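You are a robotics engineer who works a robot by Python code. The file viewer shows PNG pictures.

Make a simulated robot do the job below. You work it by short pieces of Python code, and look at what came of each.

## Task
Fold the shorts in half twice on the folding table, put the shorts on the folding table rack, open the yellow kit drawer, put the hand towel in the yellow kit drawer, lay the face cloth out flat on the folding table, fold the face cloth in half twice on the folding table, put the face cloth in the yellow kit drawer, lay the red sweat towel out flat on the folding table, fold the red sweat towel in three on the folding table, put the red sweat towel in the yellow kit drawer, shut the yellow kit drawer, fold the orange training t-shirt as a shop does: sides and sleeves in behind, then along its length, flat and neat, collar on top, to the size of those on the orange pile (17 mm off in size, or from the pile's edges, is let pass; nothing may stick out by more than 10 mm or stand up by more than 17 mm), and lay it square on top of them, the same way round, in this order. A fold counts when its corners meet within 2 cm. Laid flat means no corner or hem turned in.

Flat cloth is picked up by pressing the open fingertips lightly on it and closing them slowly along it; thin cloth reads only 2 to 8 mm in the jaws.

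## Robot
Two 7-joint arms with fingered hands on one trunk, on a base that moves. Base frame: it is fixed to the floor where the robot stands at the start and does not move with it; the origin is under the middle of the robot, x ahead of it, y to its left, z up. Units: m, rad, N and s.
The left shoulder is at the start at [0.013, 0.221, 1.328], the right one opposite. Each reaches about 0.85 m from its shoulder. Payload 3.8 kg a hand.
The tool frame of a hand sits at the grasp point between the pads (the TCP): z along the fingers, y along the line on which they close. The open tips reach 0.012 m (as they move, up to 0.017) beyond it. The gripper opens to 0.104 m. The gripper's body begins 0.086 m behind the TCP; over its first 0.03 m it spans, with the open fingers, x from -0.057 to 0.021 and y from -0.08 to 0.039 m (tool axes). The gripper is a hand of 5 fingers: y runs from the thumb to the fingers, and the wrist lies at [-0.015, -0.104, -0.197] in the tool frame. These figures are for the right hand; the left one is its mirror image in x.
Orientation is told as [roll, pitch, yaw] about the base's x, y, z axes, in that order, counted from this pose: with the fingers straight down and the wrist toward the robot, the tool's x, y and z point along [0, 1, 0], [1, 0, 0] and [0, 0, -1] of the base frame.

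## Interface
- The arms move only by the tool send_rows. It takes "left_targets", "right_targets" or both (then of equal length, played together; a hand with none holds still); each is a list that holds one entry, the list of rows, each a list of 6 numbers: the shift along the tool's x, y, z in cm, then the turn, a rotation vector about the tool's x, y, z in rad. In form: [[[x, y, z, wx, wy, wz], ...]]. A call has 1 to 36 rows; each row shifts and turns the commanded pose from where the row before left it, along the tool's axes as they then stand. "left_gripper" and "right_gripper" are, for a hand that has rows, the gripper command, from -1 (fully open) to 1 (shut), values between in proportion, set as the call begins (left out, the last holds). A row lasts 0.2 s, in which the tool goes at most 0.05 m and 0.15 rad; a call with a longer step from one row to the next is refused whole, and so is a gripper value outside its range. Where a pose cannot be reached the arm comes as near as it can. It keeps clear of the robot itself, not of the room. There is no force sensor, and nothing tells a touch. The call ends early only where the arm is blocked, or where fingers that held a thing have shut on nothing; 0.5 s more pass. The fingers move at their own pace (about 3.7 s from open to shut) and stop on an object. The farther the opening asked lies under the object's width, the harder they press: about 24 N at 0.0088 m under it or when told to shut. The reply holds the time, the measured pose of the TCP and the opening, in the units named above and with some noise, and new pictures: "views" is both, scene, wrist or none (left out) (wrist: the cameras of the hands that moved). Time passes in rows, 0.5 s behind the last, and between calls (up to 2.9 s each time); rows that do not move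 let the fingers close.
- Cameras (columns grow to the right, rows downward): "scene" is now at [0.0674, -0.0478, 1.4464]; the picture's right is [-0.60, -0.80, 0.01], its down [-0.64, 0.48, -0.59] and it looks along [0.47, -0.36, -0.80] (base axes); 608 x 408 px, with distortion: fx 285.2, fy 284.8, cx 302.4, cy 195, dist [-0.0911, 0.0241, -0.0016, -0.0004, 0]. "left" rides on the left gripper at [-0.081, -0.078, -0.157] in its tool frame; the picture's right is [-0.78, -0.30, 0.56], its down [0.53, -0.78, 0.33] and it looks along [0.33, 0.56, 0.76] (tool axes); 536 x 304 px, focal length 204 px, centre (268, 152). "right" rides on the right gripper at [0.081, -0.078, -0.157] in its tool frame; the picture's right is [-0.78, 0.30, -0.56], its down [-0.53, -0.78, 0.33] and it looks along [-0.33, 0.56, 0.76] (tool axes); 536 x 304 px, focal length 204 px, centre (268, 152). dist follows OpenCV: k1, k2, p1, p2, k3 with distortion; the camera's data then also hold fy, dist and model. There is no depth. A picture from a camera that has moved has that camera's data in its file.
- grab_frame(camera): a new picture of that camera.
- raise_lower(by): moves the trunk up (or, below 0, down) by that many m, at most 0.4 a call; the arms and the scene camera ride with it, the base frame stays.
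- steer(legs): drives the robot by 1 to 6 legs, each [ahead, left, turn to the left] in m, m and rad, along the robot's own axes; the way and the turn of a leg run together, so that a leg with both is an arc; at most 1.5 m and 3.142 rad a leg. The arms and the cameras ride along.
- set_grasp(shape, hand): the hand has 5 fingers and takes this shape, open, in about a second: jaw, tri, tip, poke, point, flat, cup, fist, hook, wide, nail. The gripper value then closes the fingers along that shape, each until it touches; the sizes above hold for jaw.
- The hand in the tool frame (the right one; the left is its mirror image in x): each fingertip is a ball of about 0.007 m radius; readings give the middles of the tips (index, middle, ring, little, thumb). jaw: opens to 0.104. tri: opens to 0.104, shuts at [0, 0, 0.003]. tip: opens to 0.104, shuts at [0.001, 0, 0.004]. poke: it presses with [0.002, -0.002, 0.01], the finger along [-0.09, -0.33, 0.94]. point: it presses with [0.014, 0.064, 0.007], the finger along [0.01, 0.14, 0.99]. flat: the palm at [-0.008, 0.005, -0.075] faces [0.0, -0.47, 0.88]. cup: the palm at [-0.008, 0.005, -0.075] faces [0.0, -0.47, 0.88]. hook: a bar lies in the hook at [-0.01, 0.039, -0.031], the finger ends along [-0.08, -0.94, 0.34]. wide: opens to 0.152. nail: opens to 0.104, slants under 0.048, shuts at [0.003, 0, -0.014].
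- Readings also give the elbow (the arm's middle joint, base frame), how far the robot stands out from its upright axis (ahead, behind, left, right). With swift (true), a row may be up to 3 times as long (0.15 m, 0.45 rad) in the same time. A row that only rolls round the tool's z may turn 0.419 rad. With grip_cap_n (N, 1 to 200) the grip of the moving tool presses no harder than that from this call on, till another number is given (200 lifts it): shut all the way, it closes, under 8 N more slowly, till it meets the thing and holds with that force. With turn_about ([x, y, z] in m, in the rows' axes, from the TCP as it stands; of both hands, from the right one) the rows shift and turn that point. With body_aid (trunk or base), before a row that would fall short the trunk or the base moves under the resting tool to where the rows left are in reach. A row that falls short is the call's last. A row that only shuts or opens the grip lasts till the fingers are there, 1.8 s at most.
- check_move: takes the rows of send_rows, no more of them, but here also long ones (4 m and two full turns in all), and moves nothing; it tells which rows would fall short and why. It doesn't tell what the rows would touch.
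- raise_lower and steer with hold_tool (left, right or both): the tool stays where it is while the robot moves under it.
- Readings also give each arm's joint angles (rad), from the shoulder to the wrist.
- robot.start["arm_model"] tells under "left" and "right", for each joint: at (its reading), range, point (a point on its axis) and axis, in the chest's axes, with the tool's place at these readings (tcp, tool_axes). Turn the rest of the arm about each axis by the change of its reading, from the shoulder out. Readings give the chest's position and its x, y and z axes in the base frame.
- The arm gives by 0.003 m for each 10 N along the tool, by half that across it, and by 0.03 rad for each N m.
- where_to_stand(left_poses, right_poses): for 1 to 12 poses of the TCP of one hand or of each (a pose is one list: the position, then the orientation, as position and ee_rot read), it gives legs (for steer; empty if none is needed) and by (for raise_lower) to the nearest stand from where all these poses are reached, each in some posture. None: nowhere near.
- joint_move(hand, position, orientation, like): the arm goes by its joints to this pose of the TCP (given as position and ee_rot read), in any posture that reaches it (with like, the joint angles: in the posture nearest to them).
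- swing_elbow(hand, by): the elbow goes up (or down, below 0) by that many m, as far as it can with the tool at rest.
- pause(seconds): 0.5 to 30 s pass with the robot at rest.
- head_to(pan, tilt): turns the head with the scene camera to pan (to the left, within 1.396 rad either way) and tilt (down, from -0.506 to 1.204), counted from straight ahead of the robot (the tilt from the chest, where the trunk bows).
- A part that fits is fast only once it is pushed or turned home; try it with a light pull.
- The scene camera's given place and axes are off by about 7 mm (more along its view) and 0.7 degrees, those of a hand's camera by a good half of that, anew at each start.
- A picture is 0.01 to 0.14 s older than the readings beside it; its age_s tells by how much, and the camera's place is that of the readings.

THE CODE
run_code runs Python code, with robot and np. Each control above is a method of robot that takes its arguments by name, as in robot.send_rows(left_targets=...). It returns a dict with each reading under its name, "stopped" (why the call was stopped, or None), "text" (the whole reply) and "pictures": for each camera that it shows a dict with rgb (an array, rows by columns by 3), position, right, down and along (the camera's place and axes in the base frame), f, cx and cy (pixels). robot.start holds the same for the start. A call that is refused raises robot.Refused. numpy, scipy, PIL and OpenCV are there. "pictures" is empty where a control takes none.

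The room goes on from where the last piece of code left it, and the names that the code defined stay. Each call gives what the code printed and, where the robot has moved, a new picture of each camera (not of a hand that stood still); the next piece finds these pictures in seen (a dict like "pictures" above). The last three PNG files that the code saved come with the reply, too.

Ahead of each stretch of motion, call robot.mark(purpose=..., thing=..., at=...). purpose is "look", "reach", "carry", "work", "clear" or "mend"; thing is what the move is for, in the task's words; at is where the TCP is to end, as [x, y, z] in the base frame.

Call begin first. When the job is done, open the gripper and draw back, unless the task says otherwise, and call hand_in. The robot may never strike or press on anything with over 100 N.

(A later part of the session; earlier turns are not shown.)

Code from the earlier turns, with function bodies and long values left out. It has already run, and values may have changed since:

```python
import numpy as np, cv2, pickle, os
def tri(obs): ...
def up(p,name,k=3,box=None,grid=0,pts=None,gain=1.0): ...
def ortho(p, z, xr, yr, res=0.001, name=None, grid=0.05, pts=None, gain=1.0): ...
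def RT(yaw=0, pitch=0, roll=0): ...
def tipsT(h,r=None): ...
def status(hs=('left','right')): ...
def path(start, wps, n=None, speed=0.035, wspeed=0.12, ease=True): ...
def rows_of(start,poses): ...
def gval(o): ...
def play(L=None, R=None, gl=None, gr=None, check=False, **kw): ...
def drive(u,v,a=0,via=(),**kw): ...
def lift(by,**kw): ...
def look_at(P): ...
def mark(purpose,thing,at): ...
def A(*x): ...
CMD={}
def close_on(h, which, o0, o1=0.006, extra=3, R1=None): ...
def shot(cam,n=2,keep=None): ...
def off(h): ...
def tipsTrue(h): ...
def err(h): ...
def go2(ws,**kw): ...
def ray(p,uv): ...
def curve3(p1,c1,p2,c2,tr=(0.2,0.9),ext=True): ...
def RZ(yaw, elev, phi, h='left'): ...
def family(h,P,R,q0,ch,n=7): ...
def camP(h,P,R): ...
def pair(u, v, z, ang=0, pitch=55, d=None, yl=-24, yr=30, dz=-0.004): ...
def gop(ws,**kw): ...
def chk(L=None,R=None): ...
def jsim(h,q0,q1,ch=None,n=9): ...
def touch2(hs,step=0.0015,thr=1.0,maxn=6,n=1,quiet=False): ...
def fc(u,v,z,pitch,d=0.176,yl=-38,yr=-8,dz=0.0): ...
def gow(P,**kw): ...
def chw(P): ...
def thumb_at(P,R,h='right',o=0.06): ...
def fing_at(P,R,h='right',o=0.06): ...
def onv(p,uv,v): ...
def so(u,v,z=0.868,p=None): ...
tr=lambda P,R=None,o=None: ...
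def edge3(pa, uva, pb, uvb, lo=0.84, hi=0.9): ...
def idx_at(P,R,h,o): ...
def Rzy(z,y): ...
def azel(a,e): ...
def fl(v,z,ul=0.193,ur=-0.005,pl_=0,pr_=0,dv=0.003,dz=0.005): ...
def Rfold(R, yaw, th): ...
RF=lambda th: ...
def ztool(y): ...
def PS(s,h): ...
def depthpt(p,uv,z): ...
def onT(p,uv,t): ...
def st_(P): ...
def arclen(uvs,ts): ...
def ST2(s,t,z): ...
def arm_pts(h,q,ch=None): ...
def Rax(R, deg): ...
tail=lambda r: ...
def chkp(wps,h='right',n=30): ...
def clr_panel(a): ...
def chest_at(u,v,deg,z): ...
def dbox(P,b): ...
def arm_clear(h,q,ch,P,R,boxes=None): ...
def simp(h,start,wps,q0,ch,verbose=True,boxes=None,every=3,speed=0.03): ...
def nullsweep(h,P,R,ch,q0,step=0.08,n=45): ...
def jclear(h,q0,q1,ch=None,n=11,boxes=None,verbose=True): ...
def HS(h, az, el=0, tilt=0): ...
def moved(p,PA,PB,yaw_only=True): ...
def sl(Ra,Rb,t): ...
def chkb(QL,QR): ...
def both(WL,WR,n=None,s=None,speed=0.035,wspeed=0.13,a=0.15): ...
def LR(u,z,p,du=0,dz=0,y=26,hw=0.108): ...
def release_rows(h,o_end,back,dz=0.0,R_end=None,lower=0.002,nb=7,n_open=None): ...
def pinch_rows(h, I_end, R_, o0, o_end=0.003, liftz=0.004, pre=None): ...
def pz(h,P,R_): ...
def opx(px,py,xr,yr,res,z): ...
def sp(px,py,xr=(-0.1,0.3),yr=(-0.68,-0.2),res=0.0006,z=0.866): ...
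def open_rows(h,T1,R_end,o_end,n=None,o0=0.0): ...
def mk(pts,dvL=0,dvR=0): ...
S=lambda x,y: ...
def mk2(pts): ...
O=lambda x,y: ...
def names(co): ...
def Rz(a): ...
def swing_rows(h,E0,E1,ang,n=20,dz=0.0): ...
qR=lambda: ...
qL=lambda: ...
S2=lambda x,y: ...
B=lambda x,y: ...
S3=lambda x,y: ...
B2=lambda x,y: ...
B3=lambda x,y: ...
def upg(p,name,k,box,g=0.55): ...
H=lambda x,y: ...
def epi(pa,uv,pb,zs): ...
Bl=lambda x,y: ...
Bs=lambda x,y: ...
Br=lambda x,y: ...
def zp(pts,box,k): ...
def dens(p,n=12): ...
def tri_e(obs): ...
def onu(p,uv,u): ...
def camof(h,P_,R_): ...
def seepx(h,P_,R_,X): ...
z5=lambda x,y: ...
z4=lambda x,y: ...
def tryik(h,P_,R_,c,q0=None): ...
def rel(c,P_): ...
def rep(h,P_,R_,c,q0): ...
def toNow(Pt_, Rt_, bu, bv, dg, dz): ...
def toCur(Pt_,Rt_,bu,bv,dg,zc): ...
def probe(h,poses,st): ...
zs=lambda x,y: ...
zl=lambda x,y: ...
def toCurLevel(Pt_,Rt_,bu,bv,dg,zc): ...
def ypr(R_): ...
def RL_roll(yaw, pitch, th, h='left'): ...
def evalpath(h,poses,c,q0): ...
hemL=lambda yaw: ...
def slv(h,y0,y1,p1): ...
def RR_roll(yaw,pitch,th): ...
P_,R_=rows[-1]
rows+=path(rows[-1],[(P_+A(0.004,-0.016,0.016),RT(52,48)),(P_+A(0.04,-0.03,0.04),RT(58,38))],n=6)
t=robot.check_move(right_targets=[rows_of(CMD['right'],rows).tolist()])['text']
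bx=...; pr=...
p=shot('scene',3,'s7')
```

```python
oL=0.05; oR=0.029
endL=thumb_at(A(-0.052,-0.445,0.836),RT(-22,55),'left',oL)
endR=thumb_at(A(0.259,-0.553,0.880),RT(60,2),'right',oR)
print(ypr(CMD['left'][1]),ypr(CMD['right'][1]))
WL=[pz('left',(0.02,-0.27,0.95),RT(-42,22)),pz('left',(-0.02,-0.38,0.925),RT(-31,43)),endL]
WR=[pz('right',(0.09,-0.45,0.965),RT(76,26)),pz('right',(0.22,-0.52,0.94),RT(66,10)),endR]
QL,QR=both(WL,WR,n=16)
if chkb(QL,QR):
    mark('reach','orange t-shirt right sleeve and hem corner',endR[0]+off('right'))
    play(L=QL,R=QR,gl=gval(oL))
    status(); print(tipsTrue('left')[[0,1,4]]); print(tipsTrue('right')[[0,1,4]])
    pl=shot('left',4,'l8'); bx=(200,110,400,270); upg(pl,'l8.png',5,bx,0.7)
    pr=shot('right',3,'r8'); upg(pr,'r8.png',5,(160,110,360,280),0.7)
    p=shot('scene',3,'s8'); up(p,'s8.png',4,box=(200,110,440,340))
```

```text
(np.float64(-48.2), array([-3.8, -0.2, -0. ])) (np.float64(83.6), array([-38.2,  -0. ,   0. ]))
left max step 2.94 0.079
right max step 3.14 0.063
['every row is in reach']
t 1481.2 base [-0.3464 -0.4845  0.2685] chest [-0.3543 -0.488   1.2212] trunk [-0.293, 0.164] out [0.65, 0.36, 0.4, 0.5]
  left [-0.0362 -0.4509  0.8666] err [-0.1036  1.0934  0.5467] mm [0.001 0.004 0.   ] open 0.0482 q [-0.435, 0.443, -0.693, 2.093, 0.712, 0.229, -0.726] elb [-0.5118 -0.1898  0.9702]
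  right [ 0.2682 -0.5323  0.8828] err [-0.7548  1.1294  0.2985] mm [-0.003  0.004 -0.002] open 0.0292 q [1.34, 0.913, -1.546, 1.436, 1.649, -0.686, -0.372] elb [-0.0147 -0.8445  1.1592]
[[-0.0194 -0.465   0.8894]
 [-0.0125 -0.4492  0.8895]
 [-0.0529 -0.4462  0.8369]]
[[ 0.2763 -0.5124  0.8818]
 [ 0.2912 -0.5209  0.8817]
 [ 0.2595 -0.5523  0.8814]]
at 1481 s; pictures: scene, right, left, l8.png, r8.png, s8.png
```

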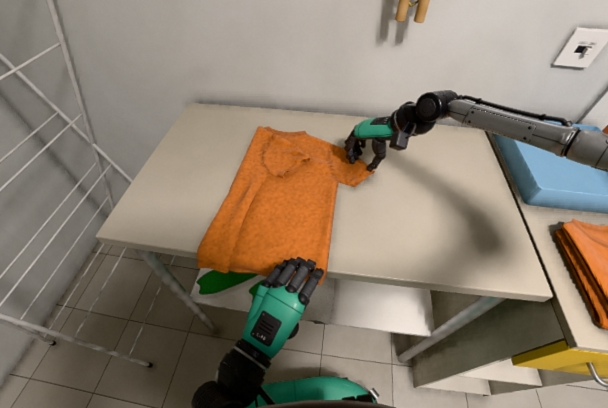

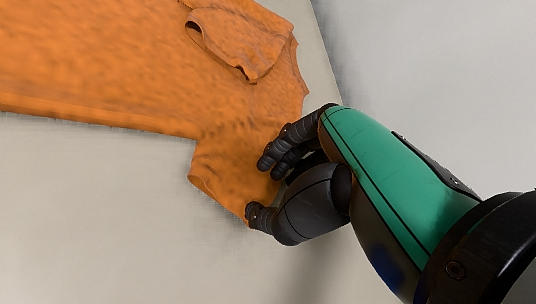

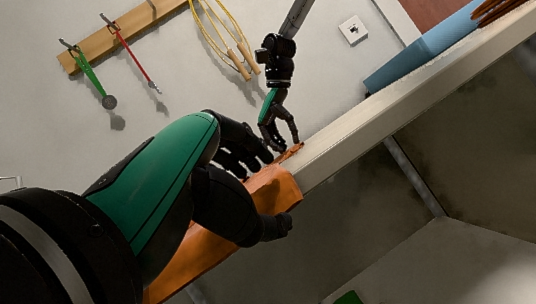

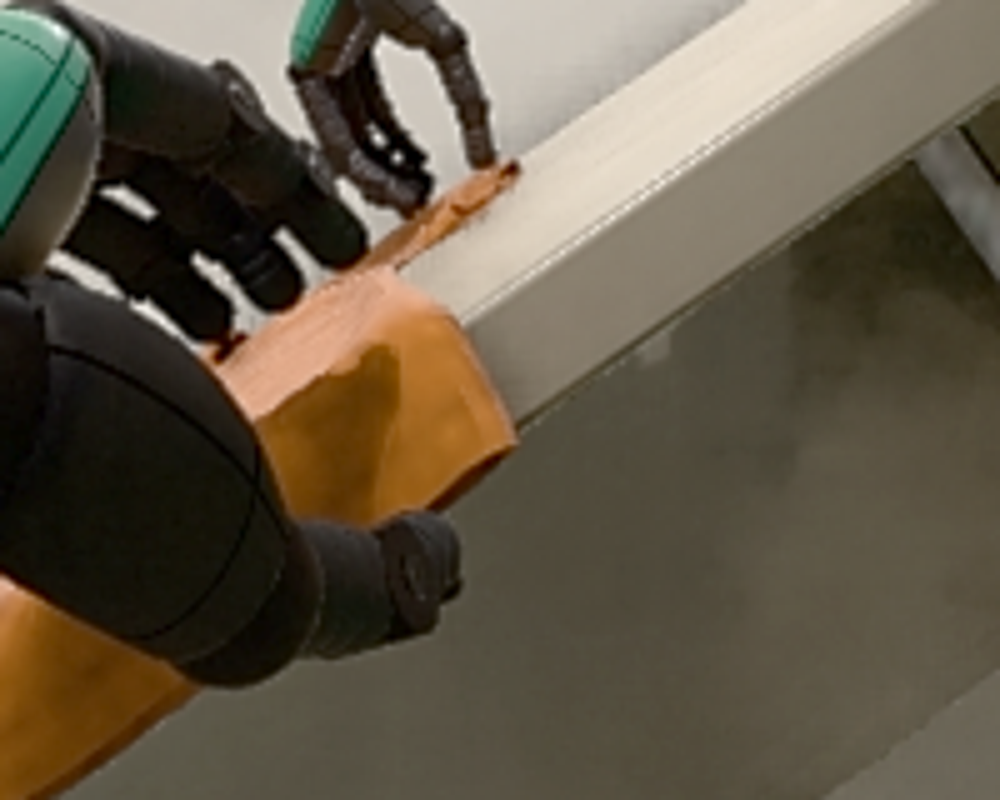

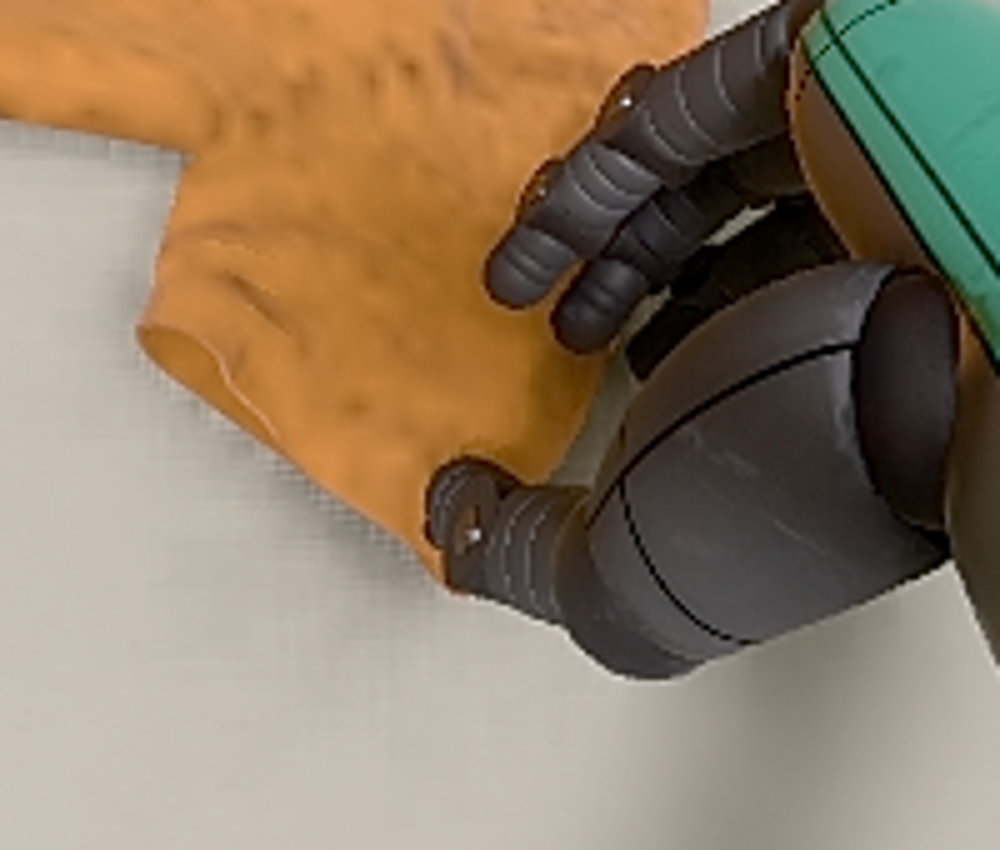

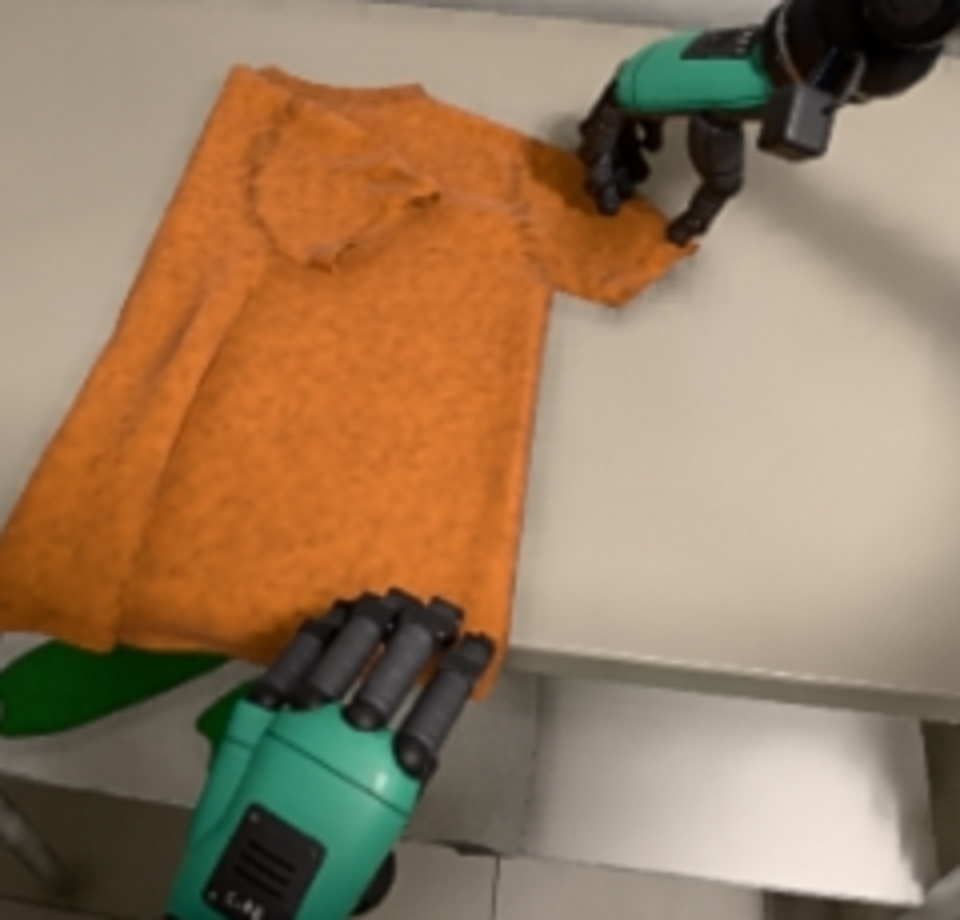

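```python
print(tri([(pl,zp([(515,442)],(200,110),5)[0]),(p,zp([(484,699)],(200,110),4)[0])]))
for q in [(435,512),(190,690),(60,795)]:
    print(q,[np.round(onu(pl,zp([q],(200,110),5)[0],u),4) for u in (-0.015,-0.025)])
```

```text
(array([-0.0164, -0.4718,  0.8336]), [array([-0.4,  0.3]), array([0.3, 0.1])])
(435, 512) [array([-0.015 , -0.4505,  0.8308]), array([-0.025 , -0.4509,  0.8336])]
(190, 690) [array([-0.015 , -0.3884,  0.8296]), array([-0.025 , -0.3918,  0.8325])]
(60, 795) [array([-0.015 , -0.3549,  0.8272]), array([-0.025 , -0.3598,  0.8302])]
at 1481 s; pictures: none, as the robot has not moved
```

```python
oL=0.066; oR=0.029
WL=[thumb_at(A(-0.050,-0.447,0.818),RT(-22,55),'left',oL),thumb_at(A(-0.030,-0.453,0.8145),RT(-22,55),'left',oL),thumb_at(A(-0.011,-0.459,0.8165),RT(-22,55),'left',oL)]
WR=[thumb_at(A(0.258,-0.5535,0.877),RT(60,2),'right',oR),thumb_at(A(0.258,-0.5535,0.874),RT(60,2),'right',oR),thumb_at(A(0.258,-0.5535,0.872),RT(60,2),'right',oR)]
QL,QR=both(WL,WR,n=8,s=[0,0.35,0.7,1])
if chkb(QL,QR):
    play(L=QL,R=QR,gl=gval(oL))
    print(err('right'))
    touch2(['right'],step=0.0015,thr=0.9,maxn=5)
    status(); print(tipsTrue('left')[[0,1,4]]); print(tipsTrue('right')[[0,1,4]])
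    pl=shot('left',4,'l8'); bx=(200,110,400,270); upg(pl,'l8.png',5,bx,0.6)
    pr=shot('right',3,'r8'); upg(pr,'r8.png',5,(160,110,360,280),0.7)
```

```text
left max step 1.0 0.0
right max step 0.24 0.0
['every row is in reach']
[-0.2  0.9  0.7]
[('r', np.float64(0.8713), np.float64(2.3))]
t 1483.7 base [-0.3464 -0.4845  0.2685] chest [-0.3547 -0.4879  1.2212] trunk [-0.293, 0.164] out [0.65, 0.36, 0.37, 0.5]
  left [ 0.009  -0.4649  0.8526] err [-1.0165  1.3041  0.1183] mm [-0.     0.002  0.001] open 0.0656 q [-0.295, 0.332, -0.714, 1.95, 0.707, 0.188, -0.707] elb [-0.4732 -0.2116  0.9471]
  right [ 0.2667 -0.5319  0.8736] err [-0.0948  0.9617  2.3445] mm [-0.004  0.002 -0.001] open 0.0264 q [1.321, 0.906, -1.546, 1.428, 1.642, -0.668, -0.375] elb [-0.0144 -0.8435  1.1552]
[[ 0.0307 -0.4809  0.8819]
 [ 0.0361 -0.4656  0.8822]
 [-0.0117 -0.4579  0.8163]]
[[ 0.2749 -0.512   0.8726]
 [ 0.2898 -0.5206  0.8726]
 [ 0.2581 -0.5514  0.8718]]
at 1484 s; pictures: scene, right, left, l8.png, r8.png
```

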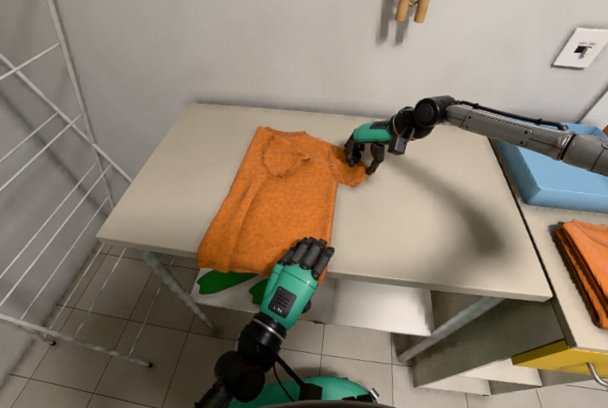

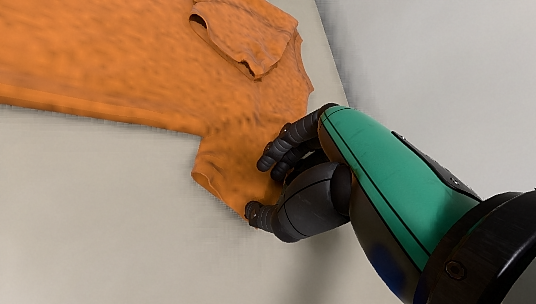

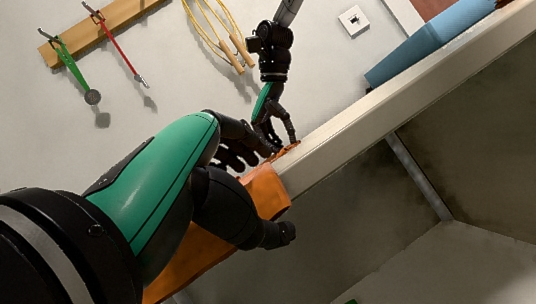

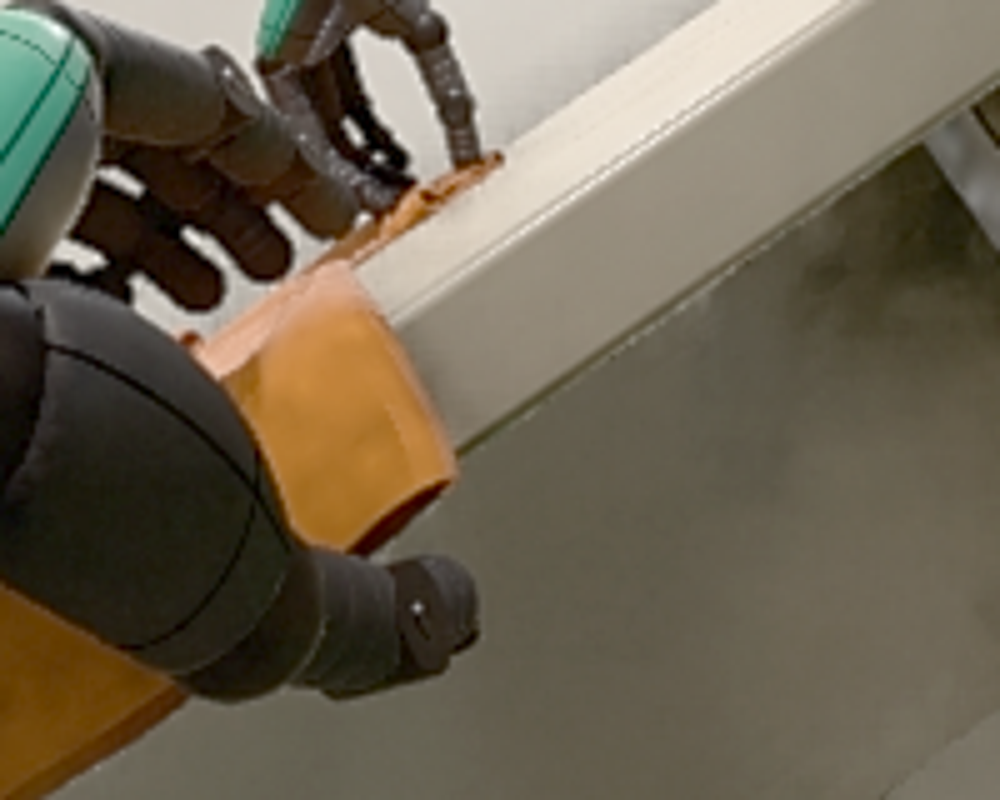

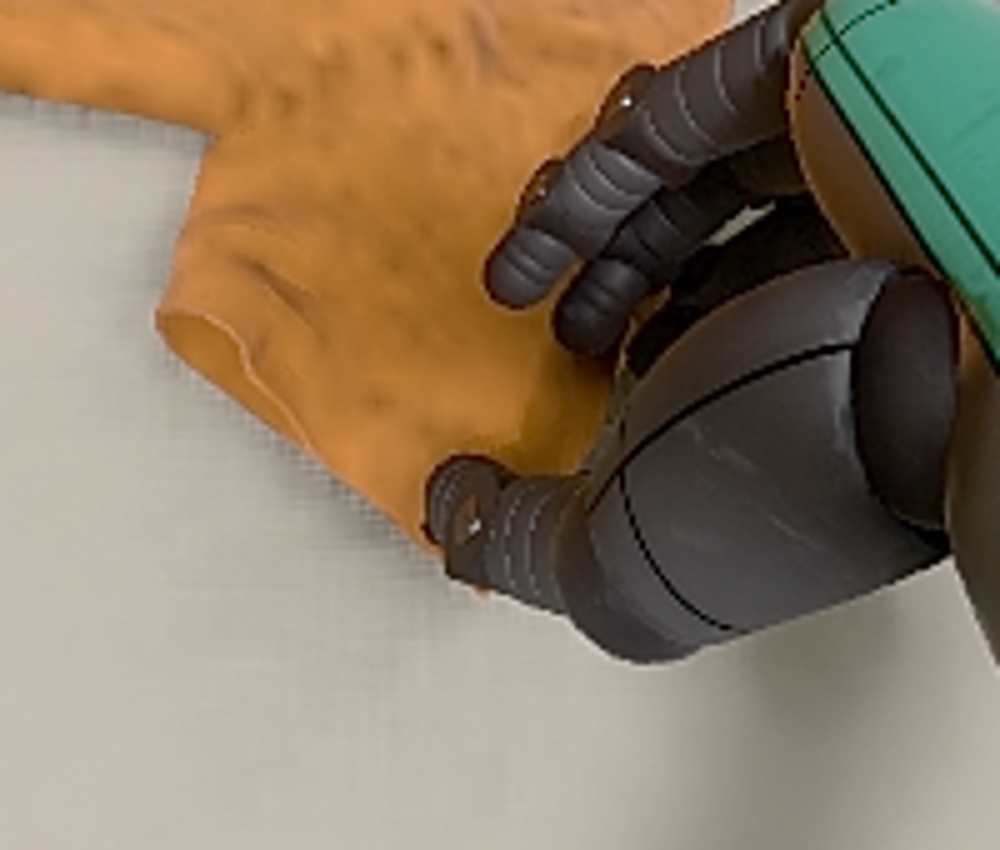

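```python
mark('work','orange t-shirt right sleeve and hem corner',(-0.012,-0.46,0.866))
Rl=RT(-22,55)
pre=[thumb_at(A(-0.004,-0.460,0.8175),Rl,'left',0.066)]*2
play(L=pre)
n=12; QL=[]
zs=[]; 
for k in range(n):
    o_=max(0.003,0.066-max(0,0.0056*(k+1)-0.001)); d=o_+0.016
    zI=np.interp(k,[0,8,11],[0.8835,0.879,0.874]); zT=zI-0.819*d+0.001
    uT=np.interp(zT,[0.818,0.822,0.829,0.845,0.858],[-0.004,-0.0055,-0.0095,-0.0105,-0.016])
    QL.append(thumb_at(A(uT,-0.459,zT),Rl,'left',o_)); zs.append((round(o_,4),round(uT,4),round(zT,4)))
print(zs)
QL+=[QL[-1]]*2
QR=close_on('right','f',0.029,0.006,extra=0,R1=RT(60,4)); QR+=[QR[-1]]*(len(QL)-len(QR))
if chkb(QL,QR):
    play(L=QL,R=QR,gl=1,gr=1)
    status(); print(tipsTrue('left')[[0,1,4]]); print(tipsTrue('right')[[0,1,4]])
    pl=shot('left',4,'l8'); bx=(200,110,400,270); upg(pl,'l8.png',5,bx,0.6)
    pr=shot('right',3,'r8'); upg(pr,'r8.png',5,(160,110,360,280),0.7)
    p=shot('scene',3,'s8'); up(p,'s8.png',4,box=(200,110,440,340))
```

```text
[(0.0614, np.float64(-0.0052), np.float64(0.8211)), (0.0558, np.float64(-0.0073), np.float64(0.8251)), (0.0502, np.float64(-0.0095), np.float64(0.8292)), (0.0446, np.float64(-0.0098), np.float64(0.8332)), (0.039, np.float64(-0.01), np.float64(0.8372)), (0.0334, np.float64(-0.0103), np.float64(0.8412)), (0.0278, np.float64(-0.0106), np.float64(0.8453)), (0.0222, np.float64(-0.0123), np.float64(0.8493)), (0.0166, np.float64(-0.014), np.float64(0.8533)), (0.011, np.float64(-0.0152), np.float64(0.8562)), (0.0054, np.float64(-0.016), np.float64(0.8591)), (0.003, np.float64(-0.016), np.float64(0.8594))]
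left max step 0.41 0.0
right max step 0.28 0.009
['every row is in reach']
t 1488.2 base [-0.3464 -0.4845  0.2685] chest [-0.3548 -0.488   1.2212] trunk [-0.293, 0.164] out [0.64, 0.36, 0.38, 0.5]
  left [-0.0126 -0.4584  0.8707] err [-0.852   1.0917  0.9591] mm [0.001 0.002 0.   ] open 0.0014 q [-0.387, 0.365, -0.681, 2.059, 0.696, 0.164, -0.723] elb [-0.4975 -0.2071  0.958 ]
  right [ 0.2717 -0.5218  0.8723] err [-0.7956  1.2122  1.0339] mm [-0.002 -0.004 -0.   ] open 0.0004 q [1.302, 0.89, -1.532, 1.412, 1.653, -0.628, -0.398] elb [-0.0137 -0.8396  1.1501]
[[-0.0161 -0.4651  0.8664]
 [-0.0092 -0.4484  0.865 ]
 [-0.022  -0.4576  0.8545]]
[[ 0.2644 -0.5121  0.8725]
 [ 0.2884 -0.5218  0.8717]
 [ 0.2724 -0.5226  0.8754]]
at 1491 s; pictures: scene, right, left, l8.png, r8.png, s8.png
```

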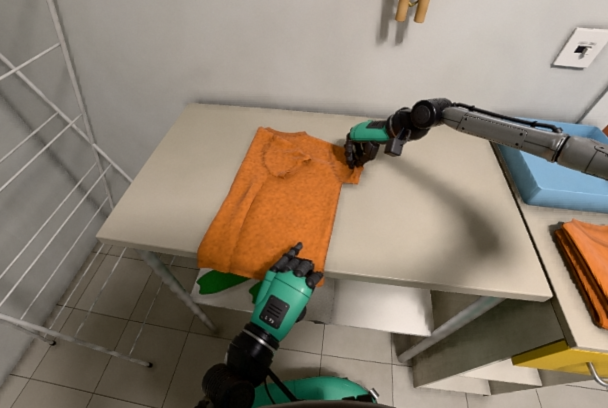

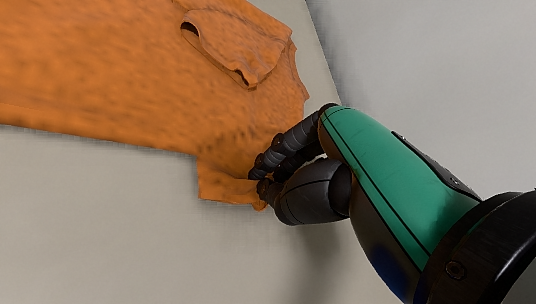

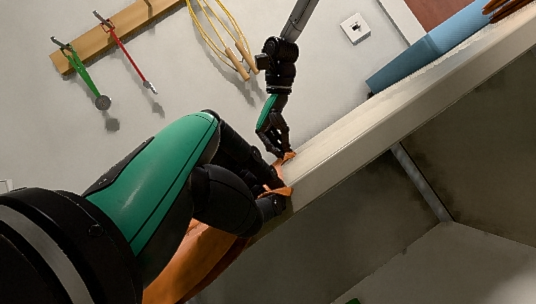

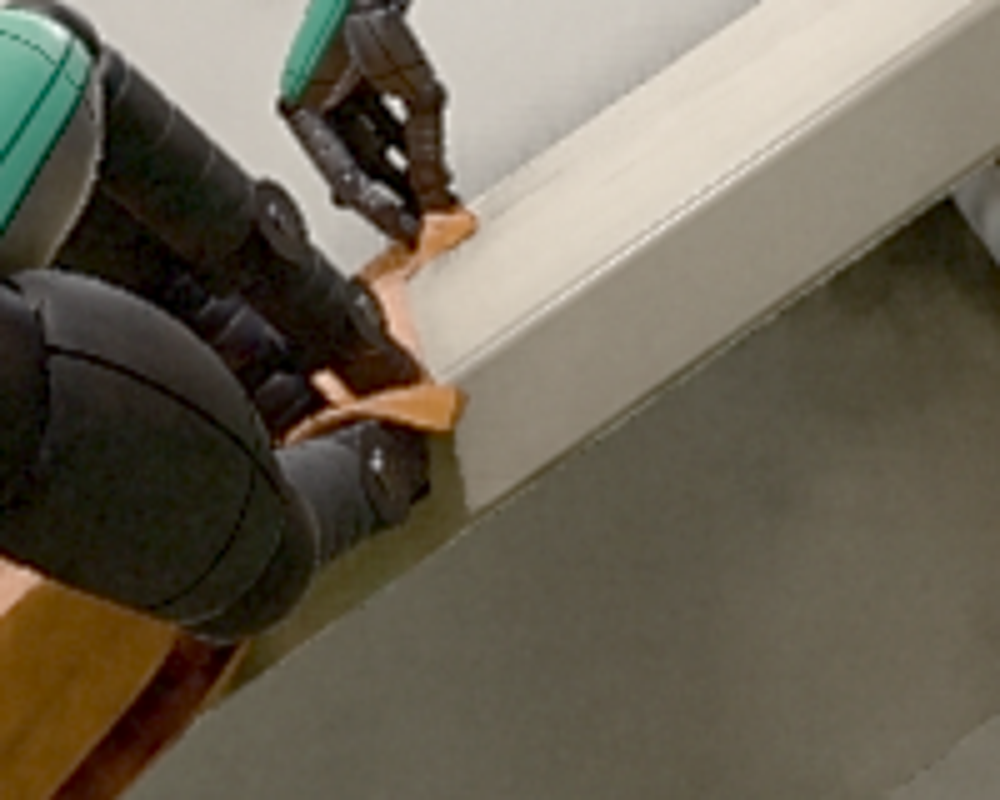

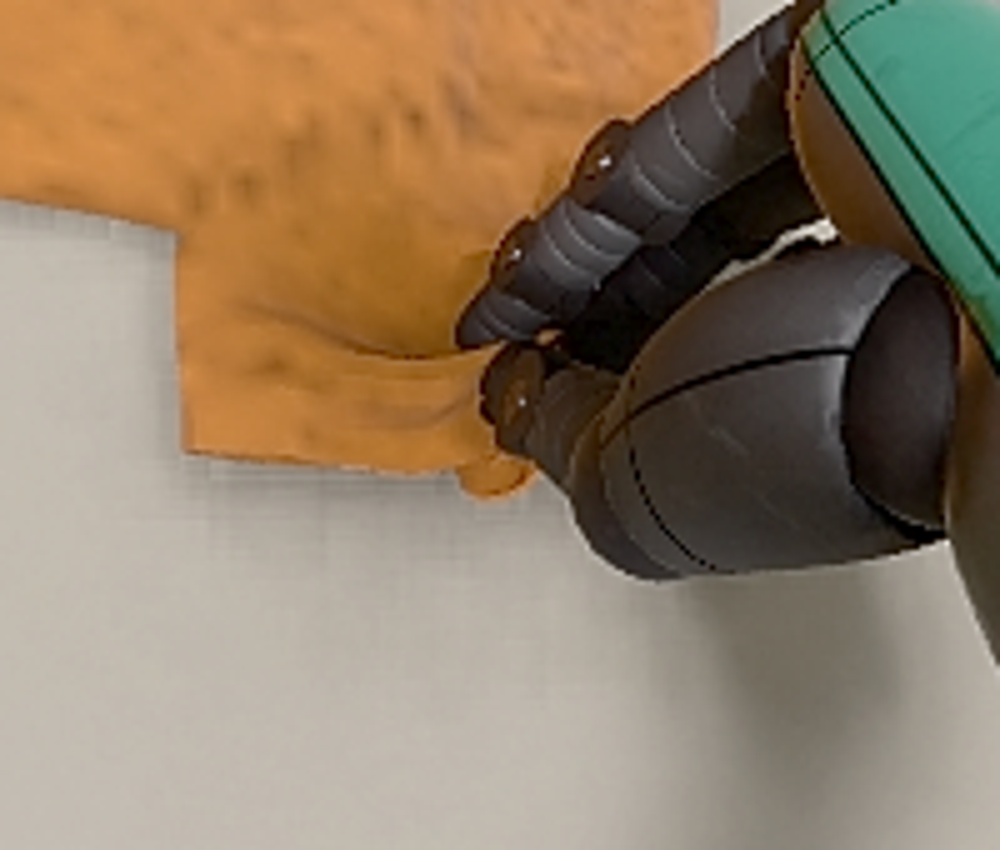

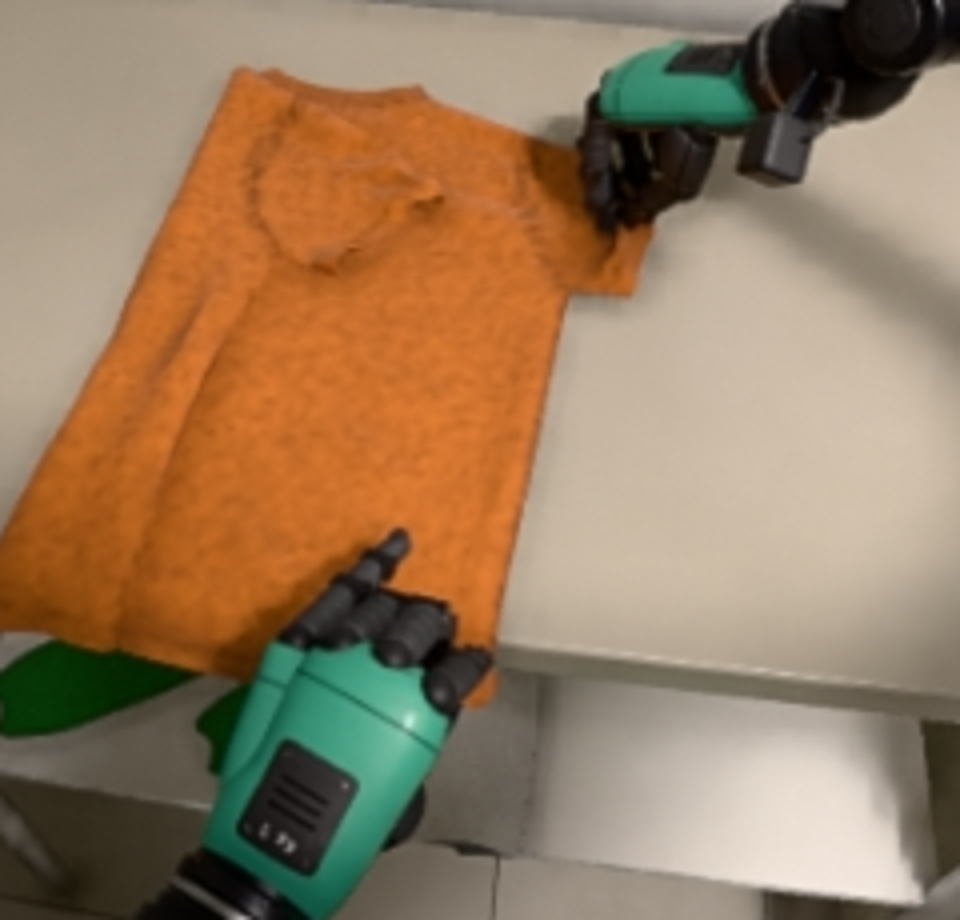

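```python
for h in ('left','right'):
    P_,R_=CMD[h]; print(h,np.round((tipsT(h)-P_)@R_,4))
ortho(p,0.866,(-0.06,0.44),(-0.6,-0.15),0.0006,'o0.png',0.05)
upg(p,'s8.png',9,(250,230,340,330),0.6)
```

```text
left [[-0.0057 -0.0026  0.0003]
 [ 0.0124 -0.0037  0.0013]
 [ 0.0278 -0.0011 -0.0017]
 [ 0.044   0.0395 -0.0131]
 [-0.0009 -0.0171  0.0003]]
right [[ 0.0152  0.0051  0.0017]
 [-0.0104  0.0086  0.0028]
 [-0.0258  0.0022 -0.0018]
 [-0.0416  0.0046 -0.0131]
 [ 0.003   0.0002 -0.0016]]
at 1491 s; pictures: o0.png, s8.png
```

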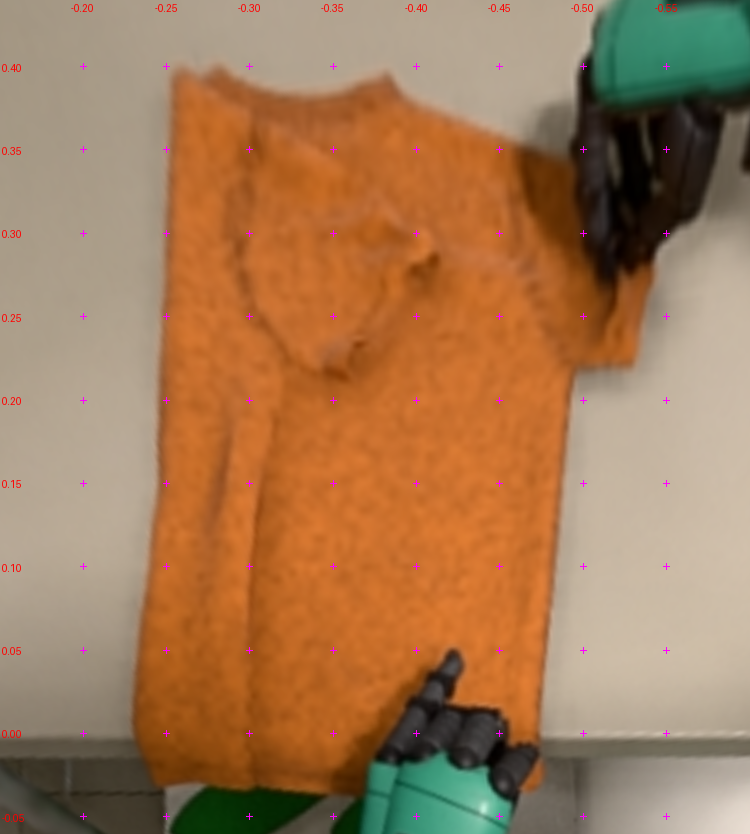

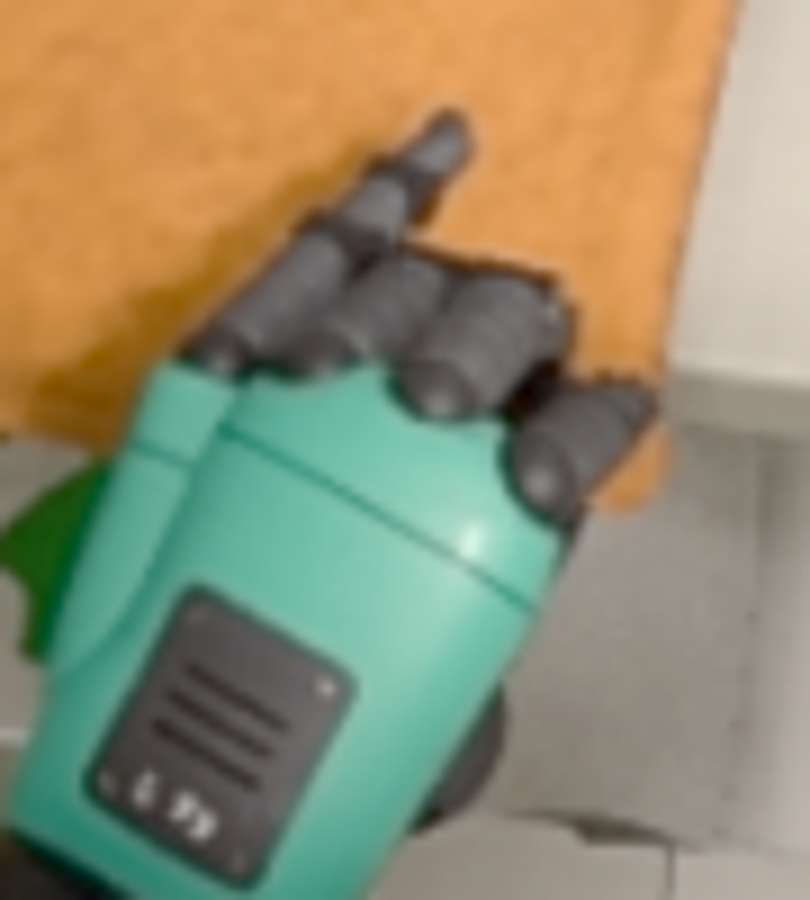

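```python
def LP(P,yaw,pit,th):
    R_=RL_roll(yaw,pit,th); return (A(*P)-off('left')-R_@A(0,-0.01,0),R_)
WL=[LP((-0.018,-0.453,0.888),-21,51,22),LP((-0.018,-0.430,0.910),-19,46,58),LP((-0.018,-0.397,0.915),-16,43,95)]
WR=[pz('right',(0.273,-0.512,0.912),RT(61,3)),pz('right',(0.274,-0.475,0.950),RT(63,1)),pz('right',(0.276,-0.42,0.962),RT(65,-2))]
WL2=[LP((-0.018,-0.368,0.903),-13,42,124),LP((-0.019,-0.352,0.886),-12,42,145)]
for P_,R_ in WL+WL2: print(np.round(P_+off('left')+R_@A(0.044,0.0395,-0.013),3),np.round(P_+off('left')+R_@A(0.028,0.0,-0.002),3))
QL,QR=both(WL,WR,n=17)
if chkb(QL,QR):
    mark('work','orange t-shirt right side and sleeve',(0.276,-0.42,0.962))
    play(L=QL,R=QR)
    status(); print(tipsTrue('left'))
    pl=shot('left',3,'l8'); upg(pl,'l8.png',2,(0,0,536,304),0.7)
    pr=shot('right',3,'r8'); upg(pr,'r8.png',2,(0,0,536,304),0.8)
    p=shot('scene',3,'s8'); up(p,'s8.png',4,box=(180,90,420,340))
```

```text
[ 0.019 -0.404  0.915] [-0.005 -0.426  0.886]
[ 0.011 -0.371  0.896] [-0.013 -0.407  0.891]
[-0.01  -0.352  0.866] [-0.022 -0.388  0.887]
[-0.025 -0.349  0.839] [-0.027 -0.374  0.875]
[-0.032 -0.357  0.82 ] [-0.028 -0.368  0.862]
left max step 0.85 0.118
right max step 1.19 0.011
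['every row is in reach']
t 1496.3 base [-0.3464 -0.4845  0.2685] chest [-0.3543 -0.4879  1.2214] trunk [-0.293, 0.164] out [0.68, 0.36, 0.45, 0.43]
  left [-0.0109 -0.3877  0.914 ] err [-0.3786  1.12    0.2449] mm [-0.001  0.    -0.004] open 0.0 q [-0.295, 0.634, -0.731, 2.34, 2.416, 0.675, -0.562] elb [-0.4813 -0.1307  0.9799]
  right [ 0.2734 -0.4179  0.9597] err [-0.1895  0.9045  0.2672] mm [ 0.003  0.001 -0.005] open 0.0 q [1.52, 0.597, -1.548, 1.258, 1.637, -0.897, -0.257] elb [ 0.0267 -0.7572  1.1878]
[[-0.0092 -0.3905  0.9182]
 [-0.0162 -0.3926  0.902 ]
 [-0.0211 -0.3887  0.8869]
 [-0.0079 -0.3488  0.8669]
 [-0.0202 -0.3989  0.9152]]
at 1497 s; pictures: scene, right, left, l8.png, r8.png, s8.png
```

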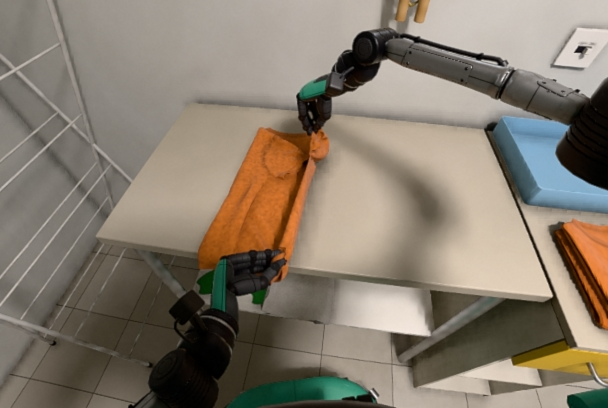

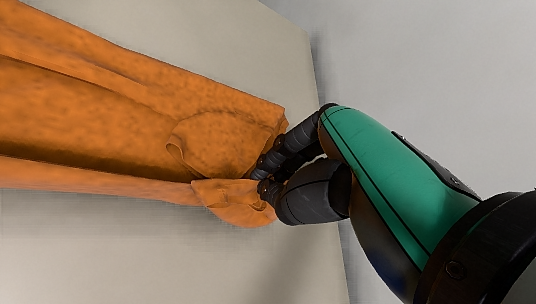

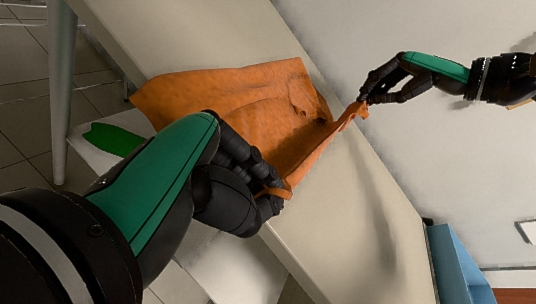

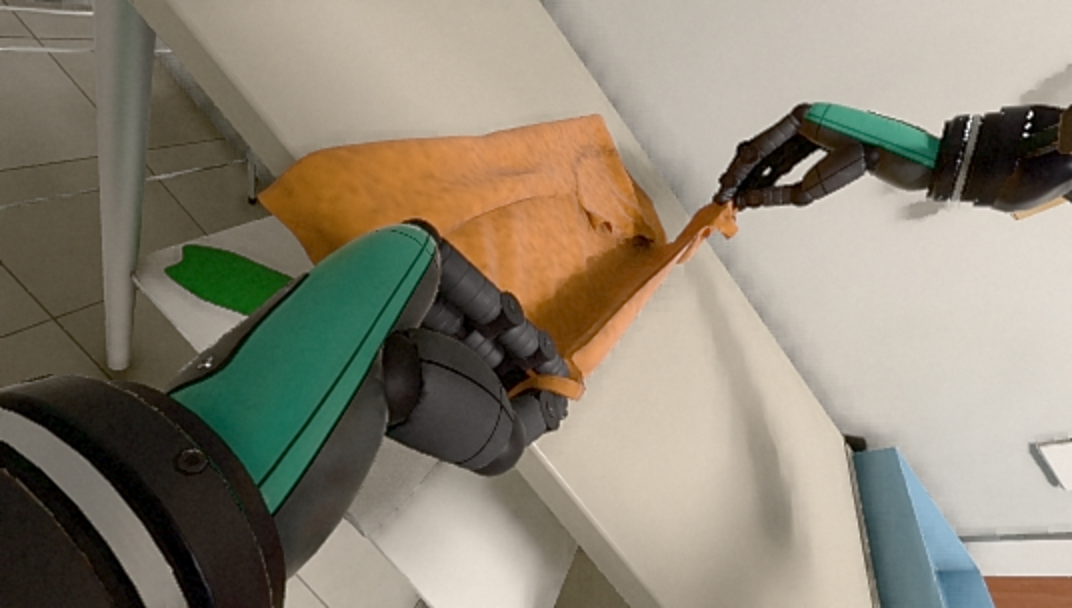

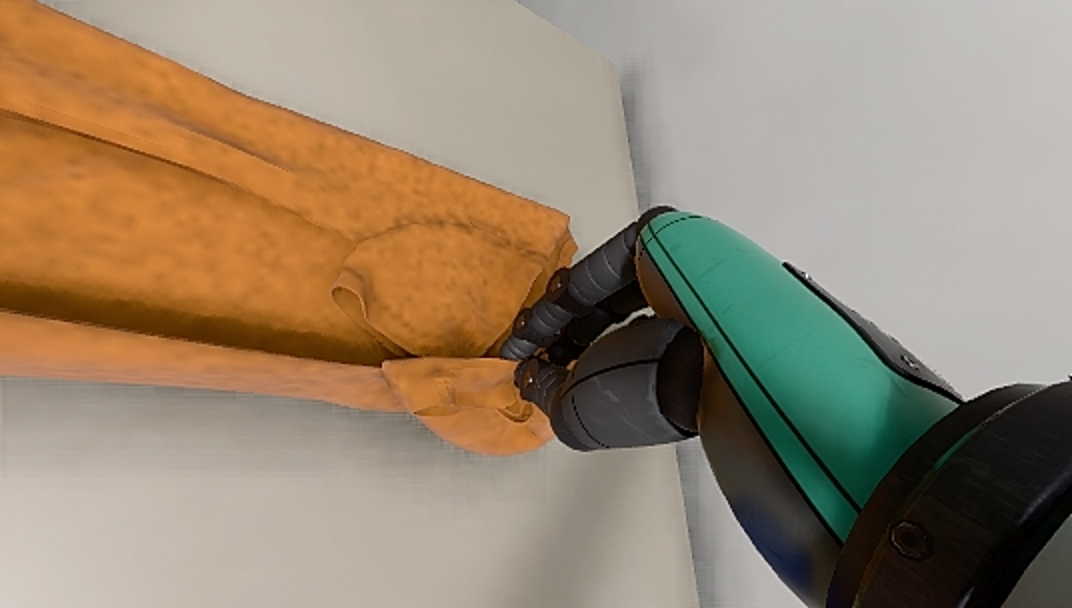

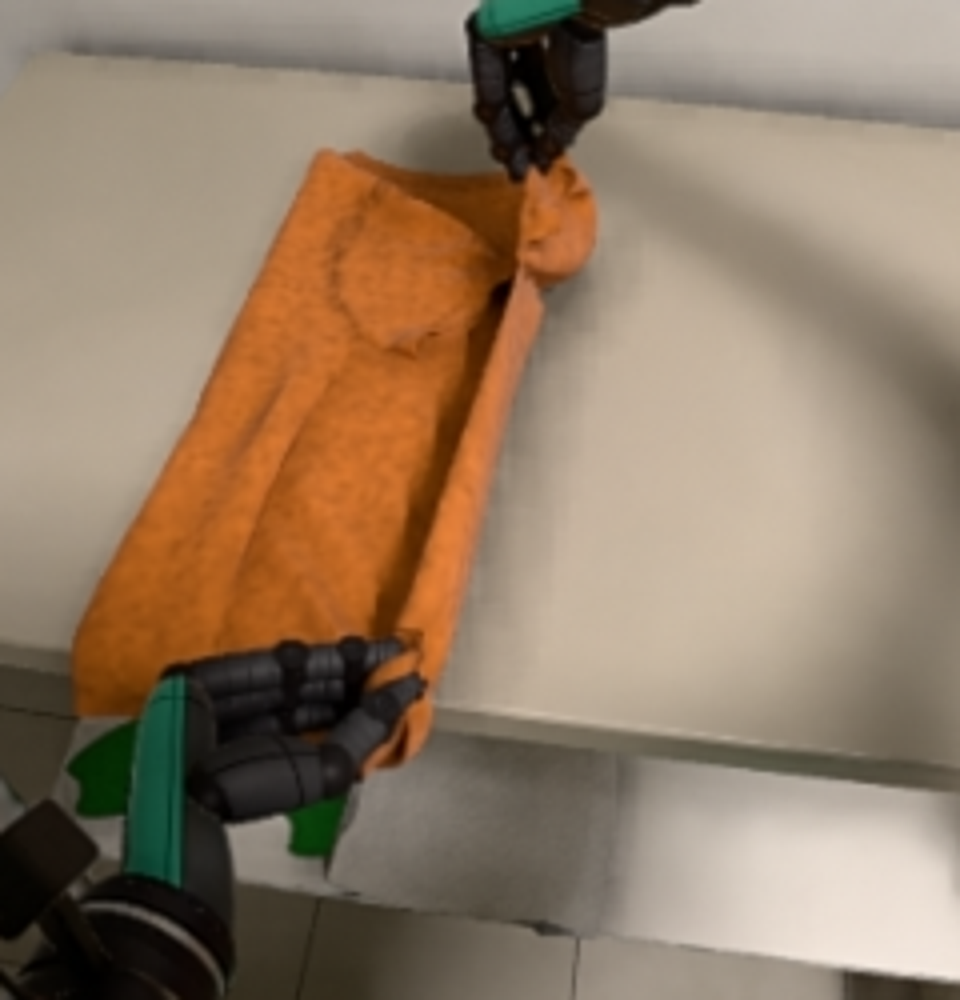

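```python
WL=[LP((-0.020,-0.370,0.904),-13,40,122),LP((-0.020,-0.353,0.888),-12,40,142)]
WR=[pz('right',(0.278,-0.372,0.940),RT(66,-5)),pz('right',(0.279,-0.345,0.900),RT(67,-9))]
QL,QR=both(WL,WR,n=9)
if chkb(QL,QR):
    mark('work','orange t-shirt right side and sleeve',(0.279,-0.345,0.90))
    play(L=QL,R=QR)
    status(); print(tipsTrue('left'))
    pl=shot('left',3,'l8'); upg(pl,'l8.png',2,(0,0,536,304),0.7)
    pr=shot('right',3,'r8')
    p=shot('scene',3,'s8'); up(p,'s8.png',4,box=(180,90,420,340))
    ortho(p,0.868,(-0.06,0.44),(-0.6,-0.15),0.0006,'o0.png',0.05)
```

```text
left max step 0.74 0.111
right max step 1.59 0.022
['every row is in reach']
t 1499.2 base [-0.3464 -0.4845  0.2685] chest [-0.3542 -0.4878  1.2217] trunk [-0.293, 0.164] out [0.71, 0.36, 0.41, 0.35]
  left [-0.0165 -0.3464  0.8816] err [-0.026   1.3322  0.6828] mm [ 0.001 -0.    -0.   ] open 0.0 q [-0.497, 0.482, -0.531, 2.313, 2.688, 0.618, -0.11] elb [-0.5241 -0.1784  0.9811]
  right [ 0.2766 -0.3432  0.8972] err [0.1273 0.4951 0.0577] mm [ 0.001 -0.003  0.   ] open 0.0 q [1.443, 0.192, -1.55, 0.768, 1.627, -0.956, -0.387] elb [ 0.0254 -0.6404  1.1619]
[[-0.0136 -0.3443  0.885 ]
 [-0.02   -0.3586  0.8762]
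 [-0.0278 -0.3674  0.8653]
 [-0.0333 -0.3506  0.8222]
 [-0.0205 -0.3547  0.8916]]
at 1499 s; pictures: scene, right, left, l8.png, s8.png, o0.png
```

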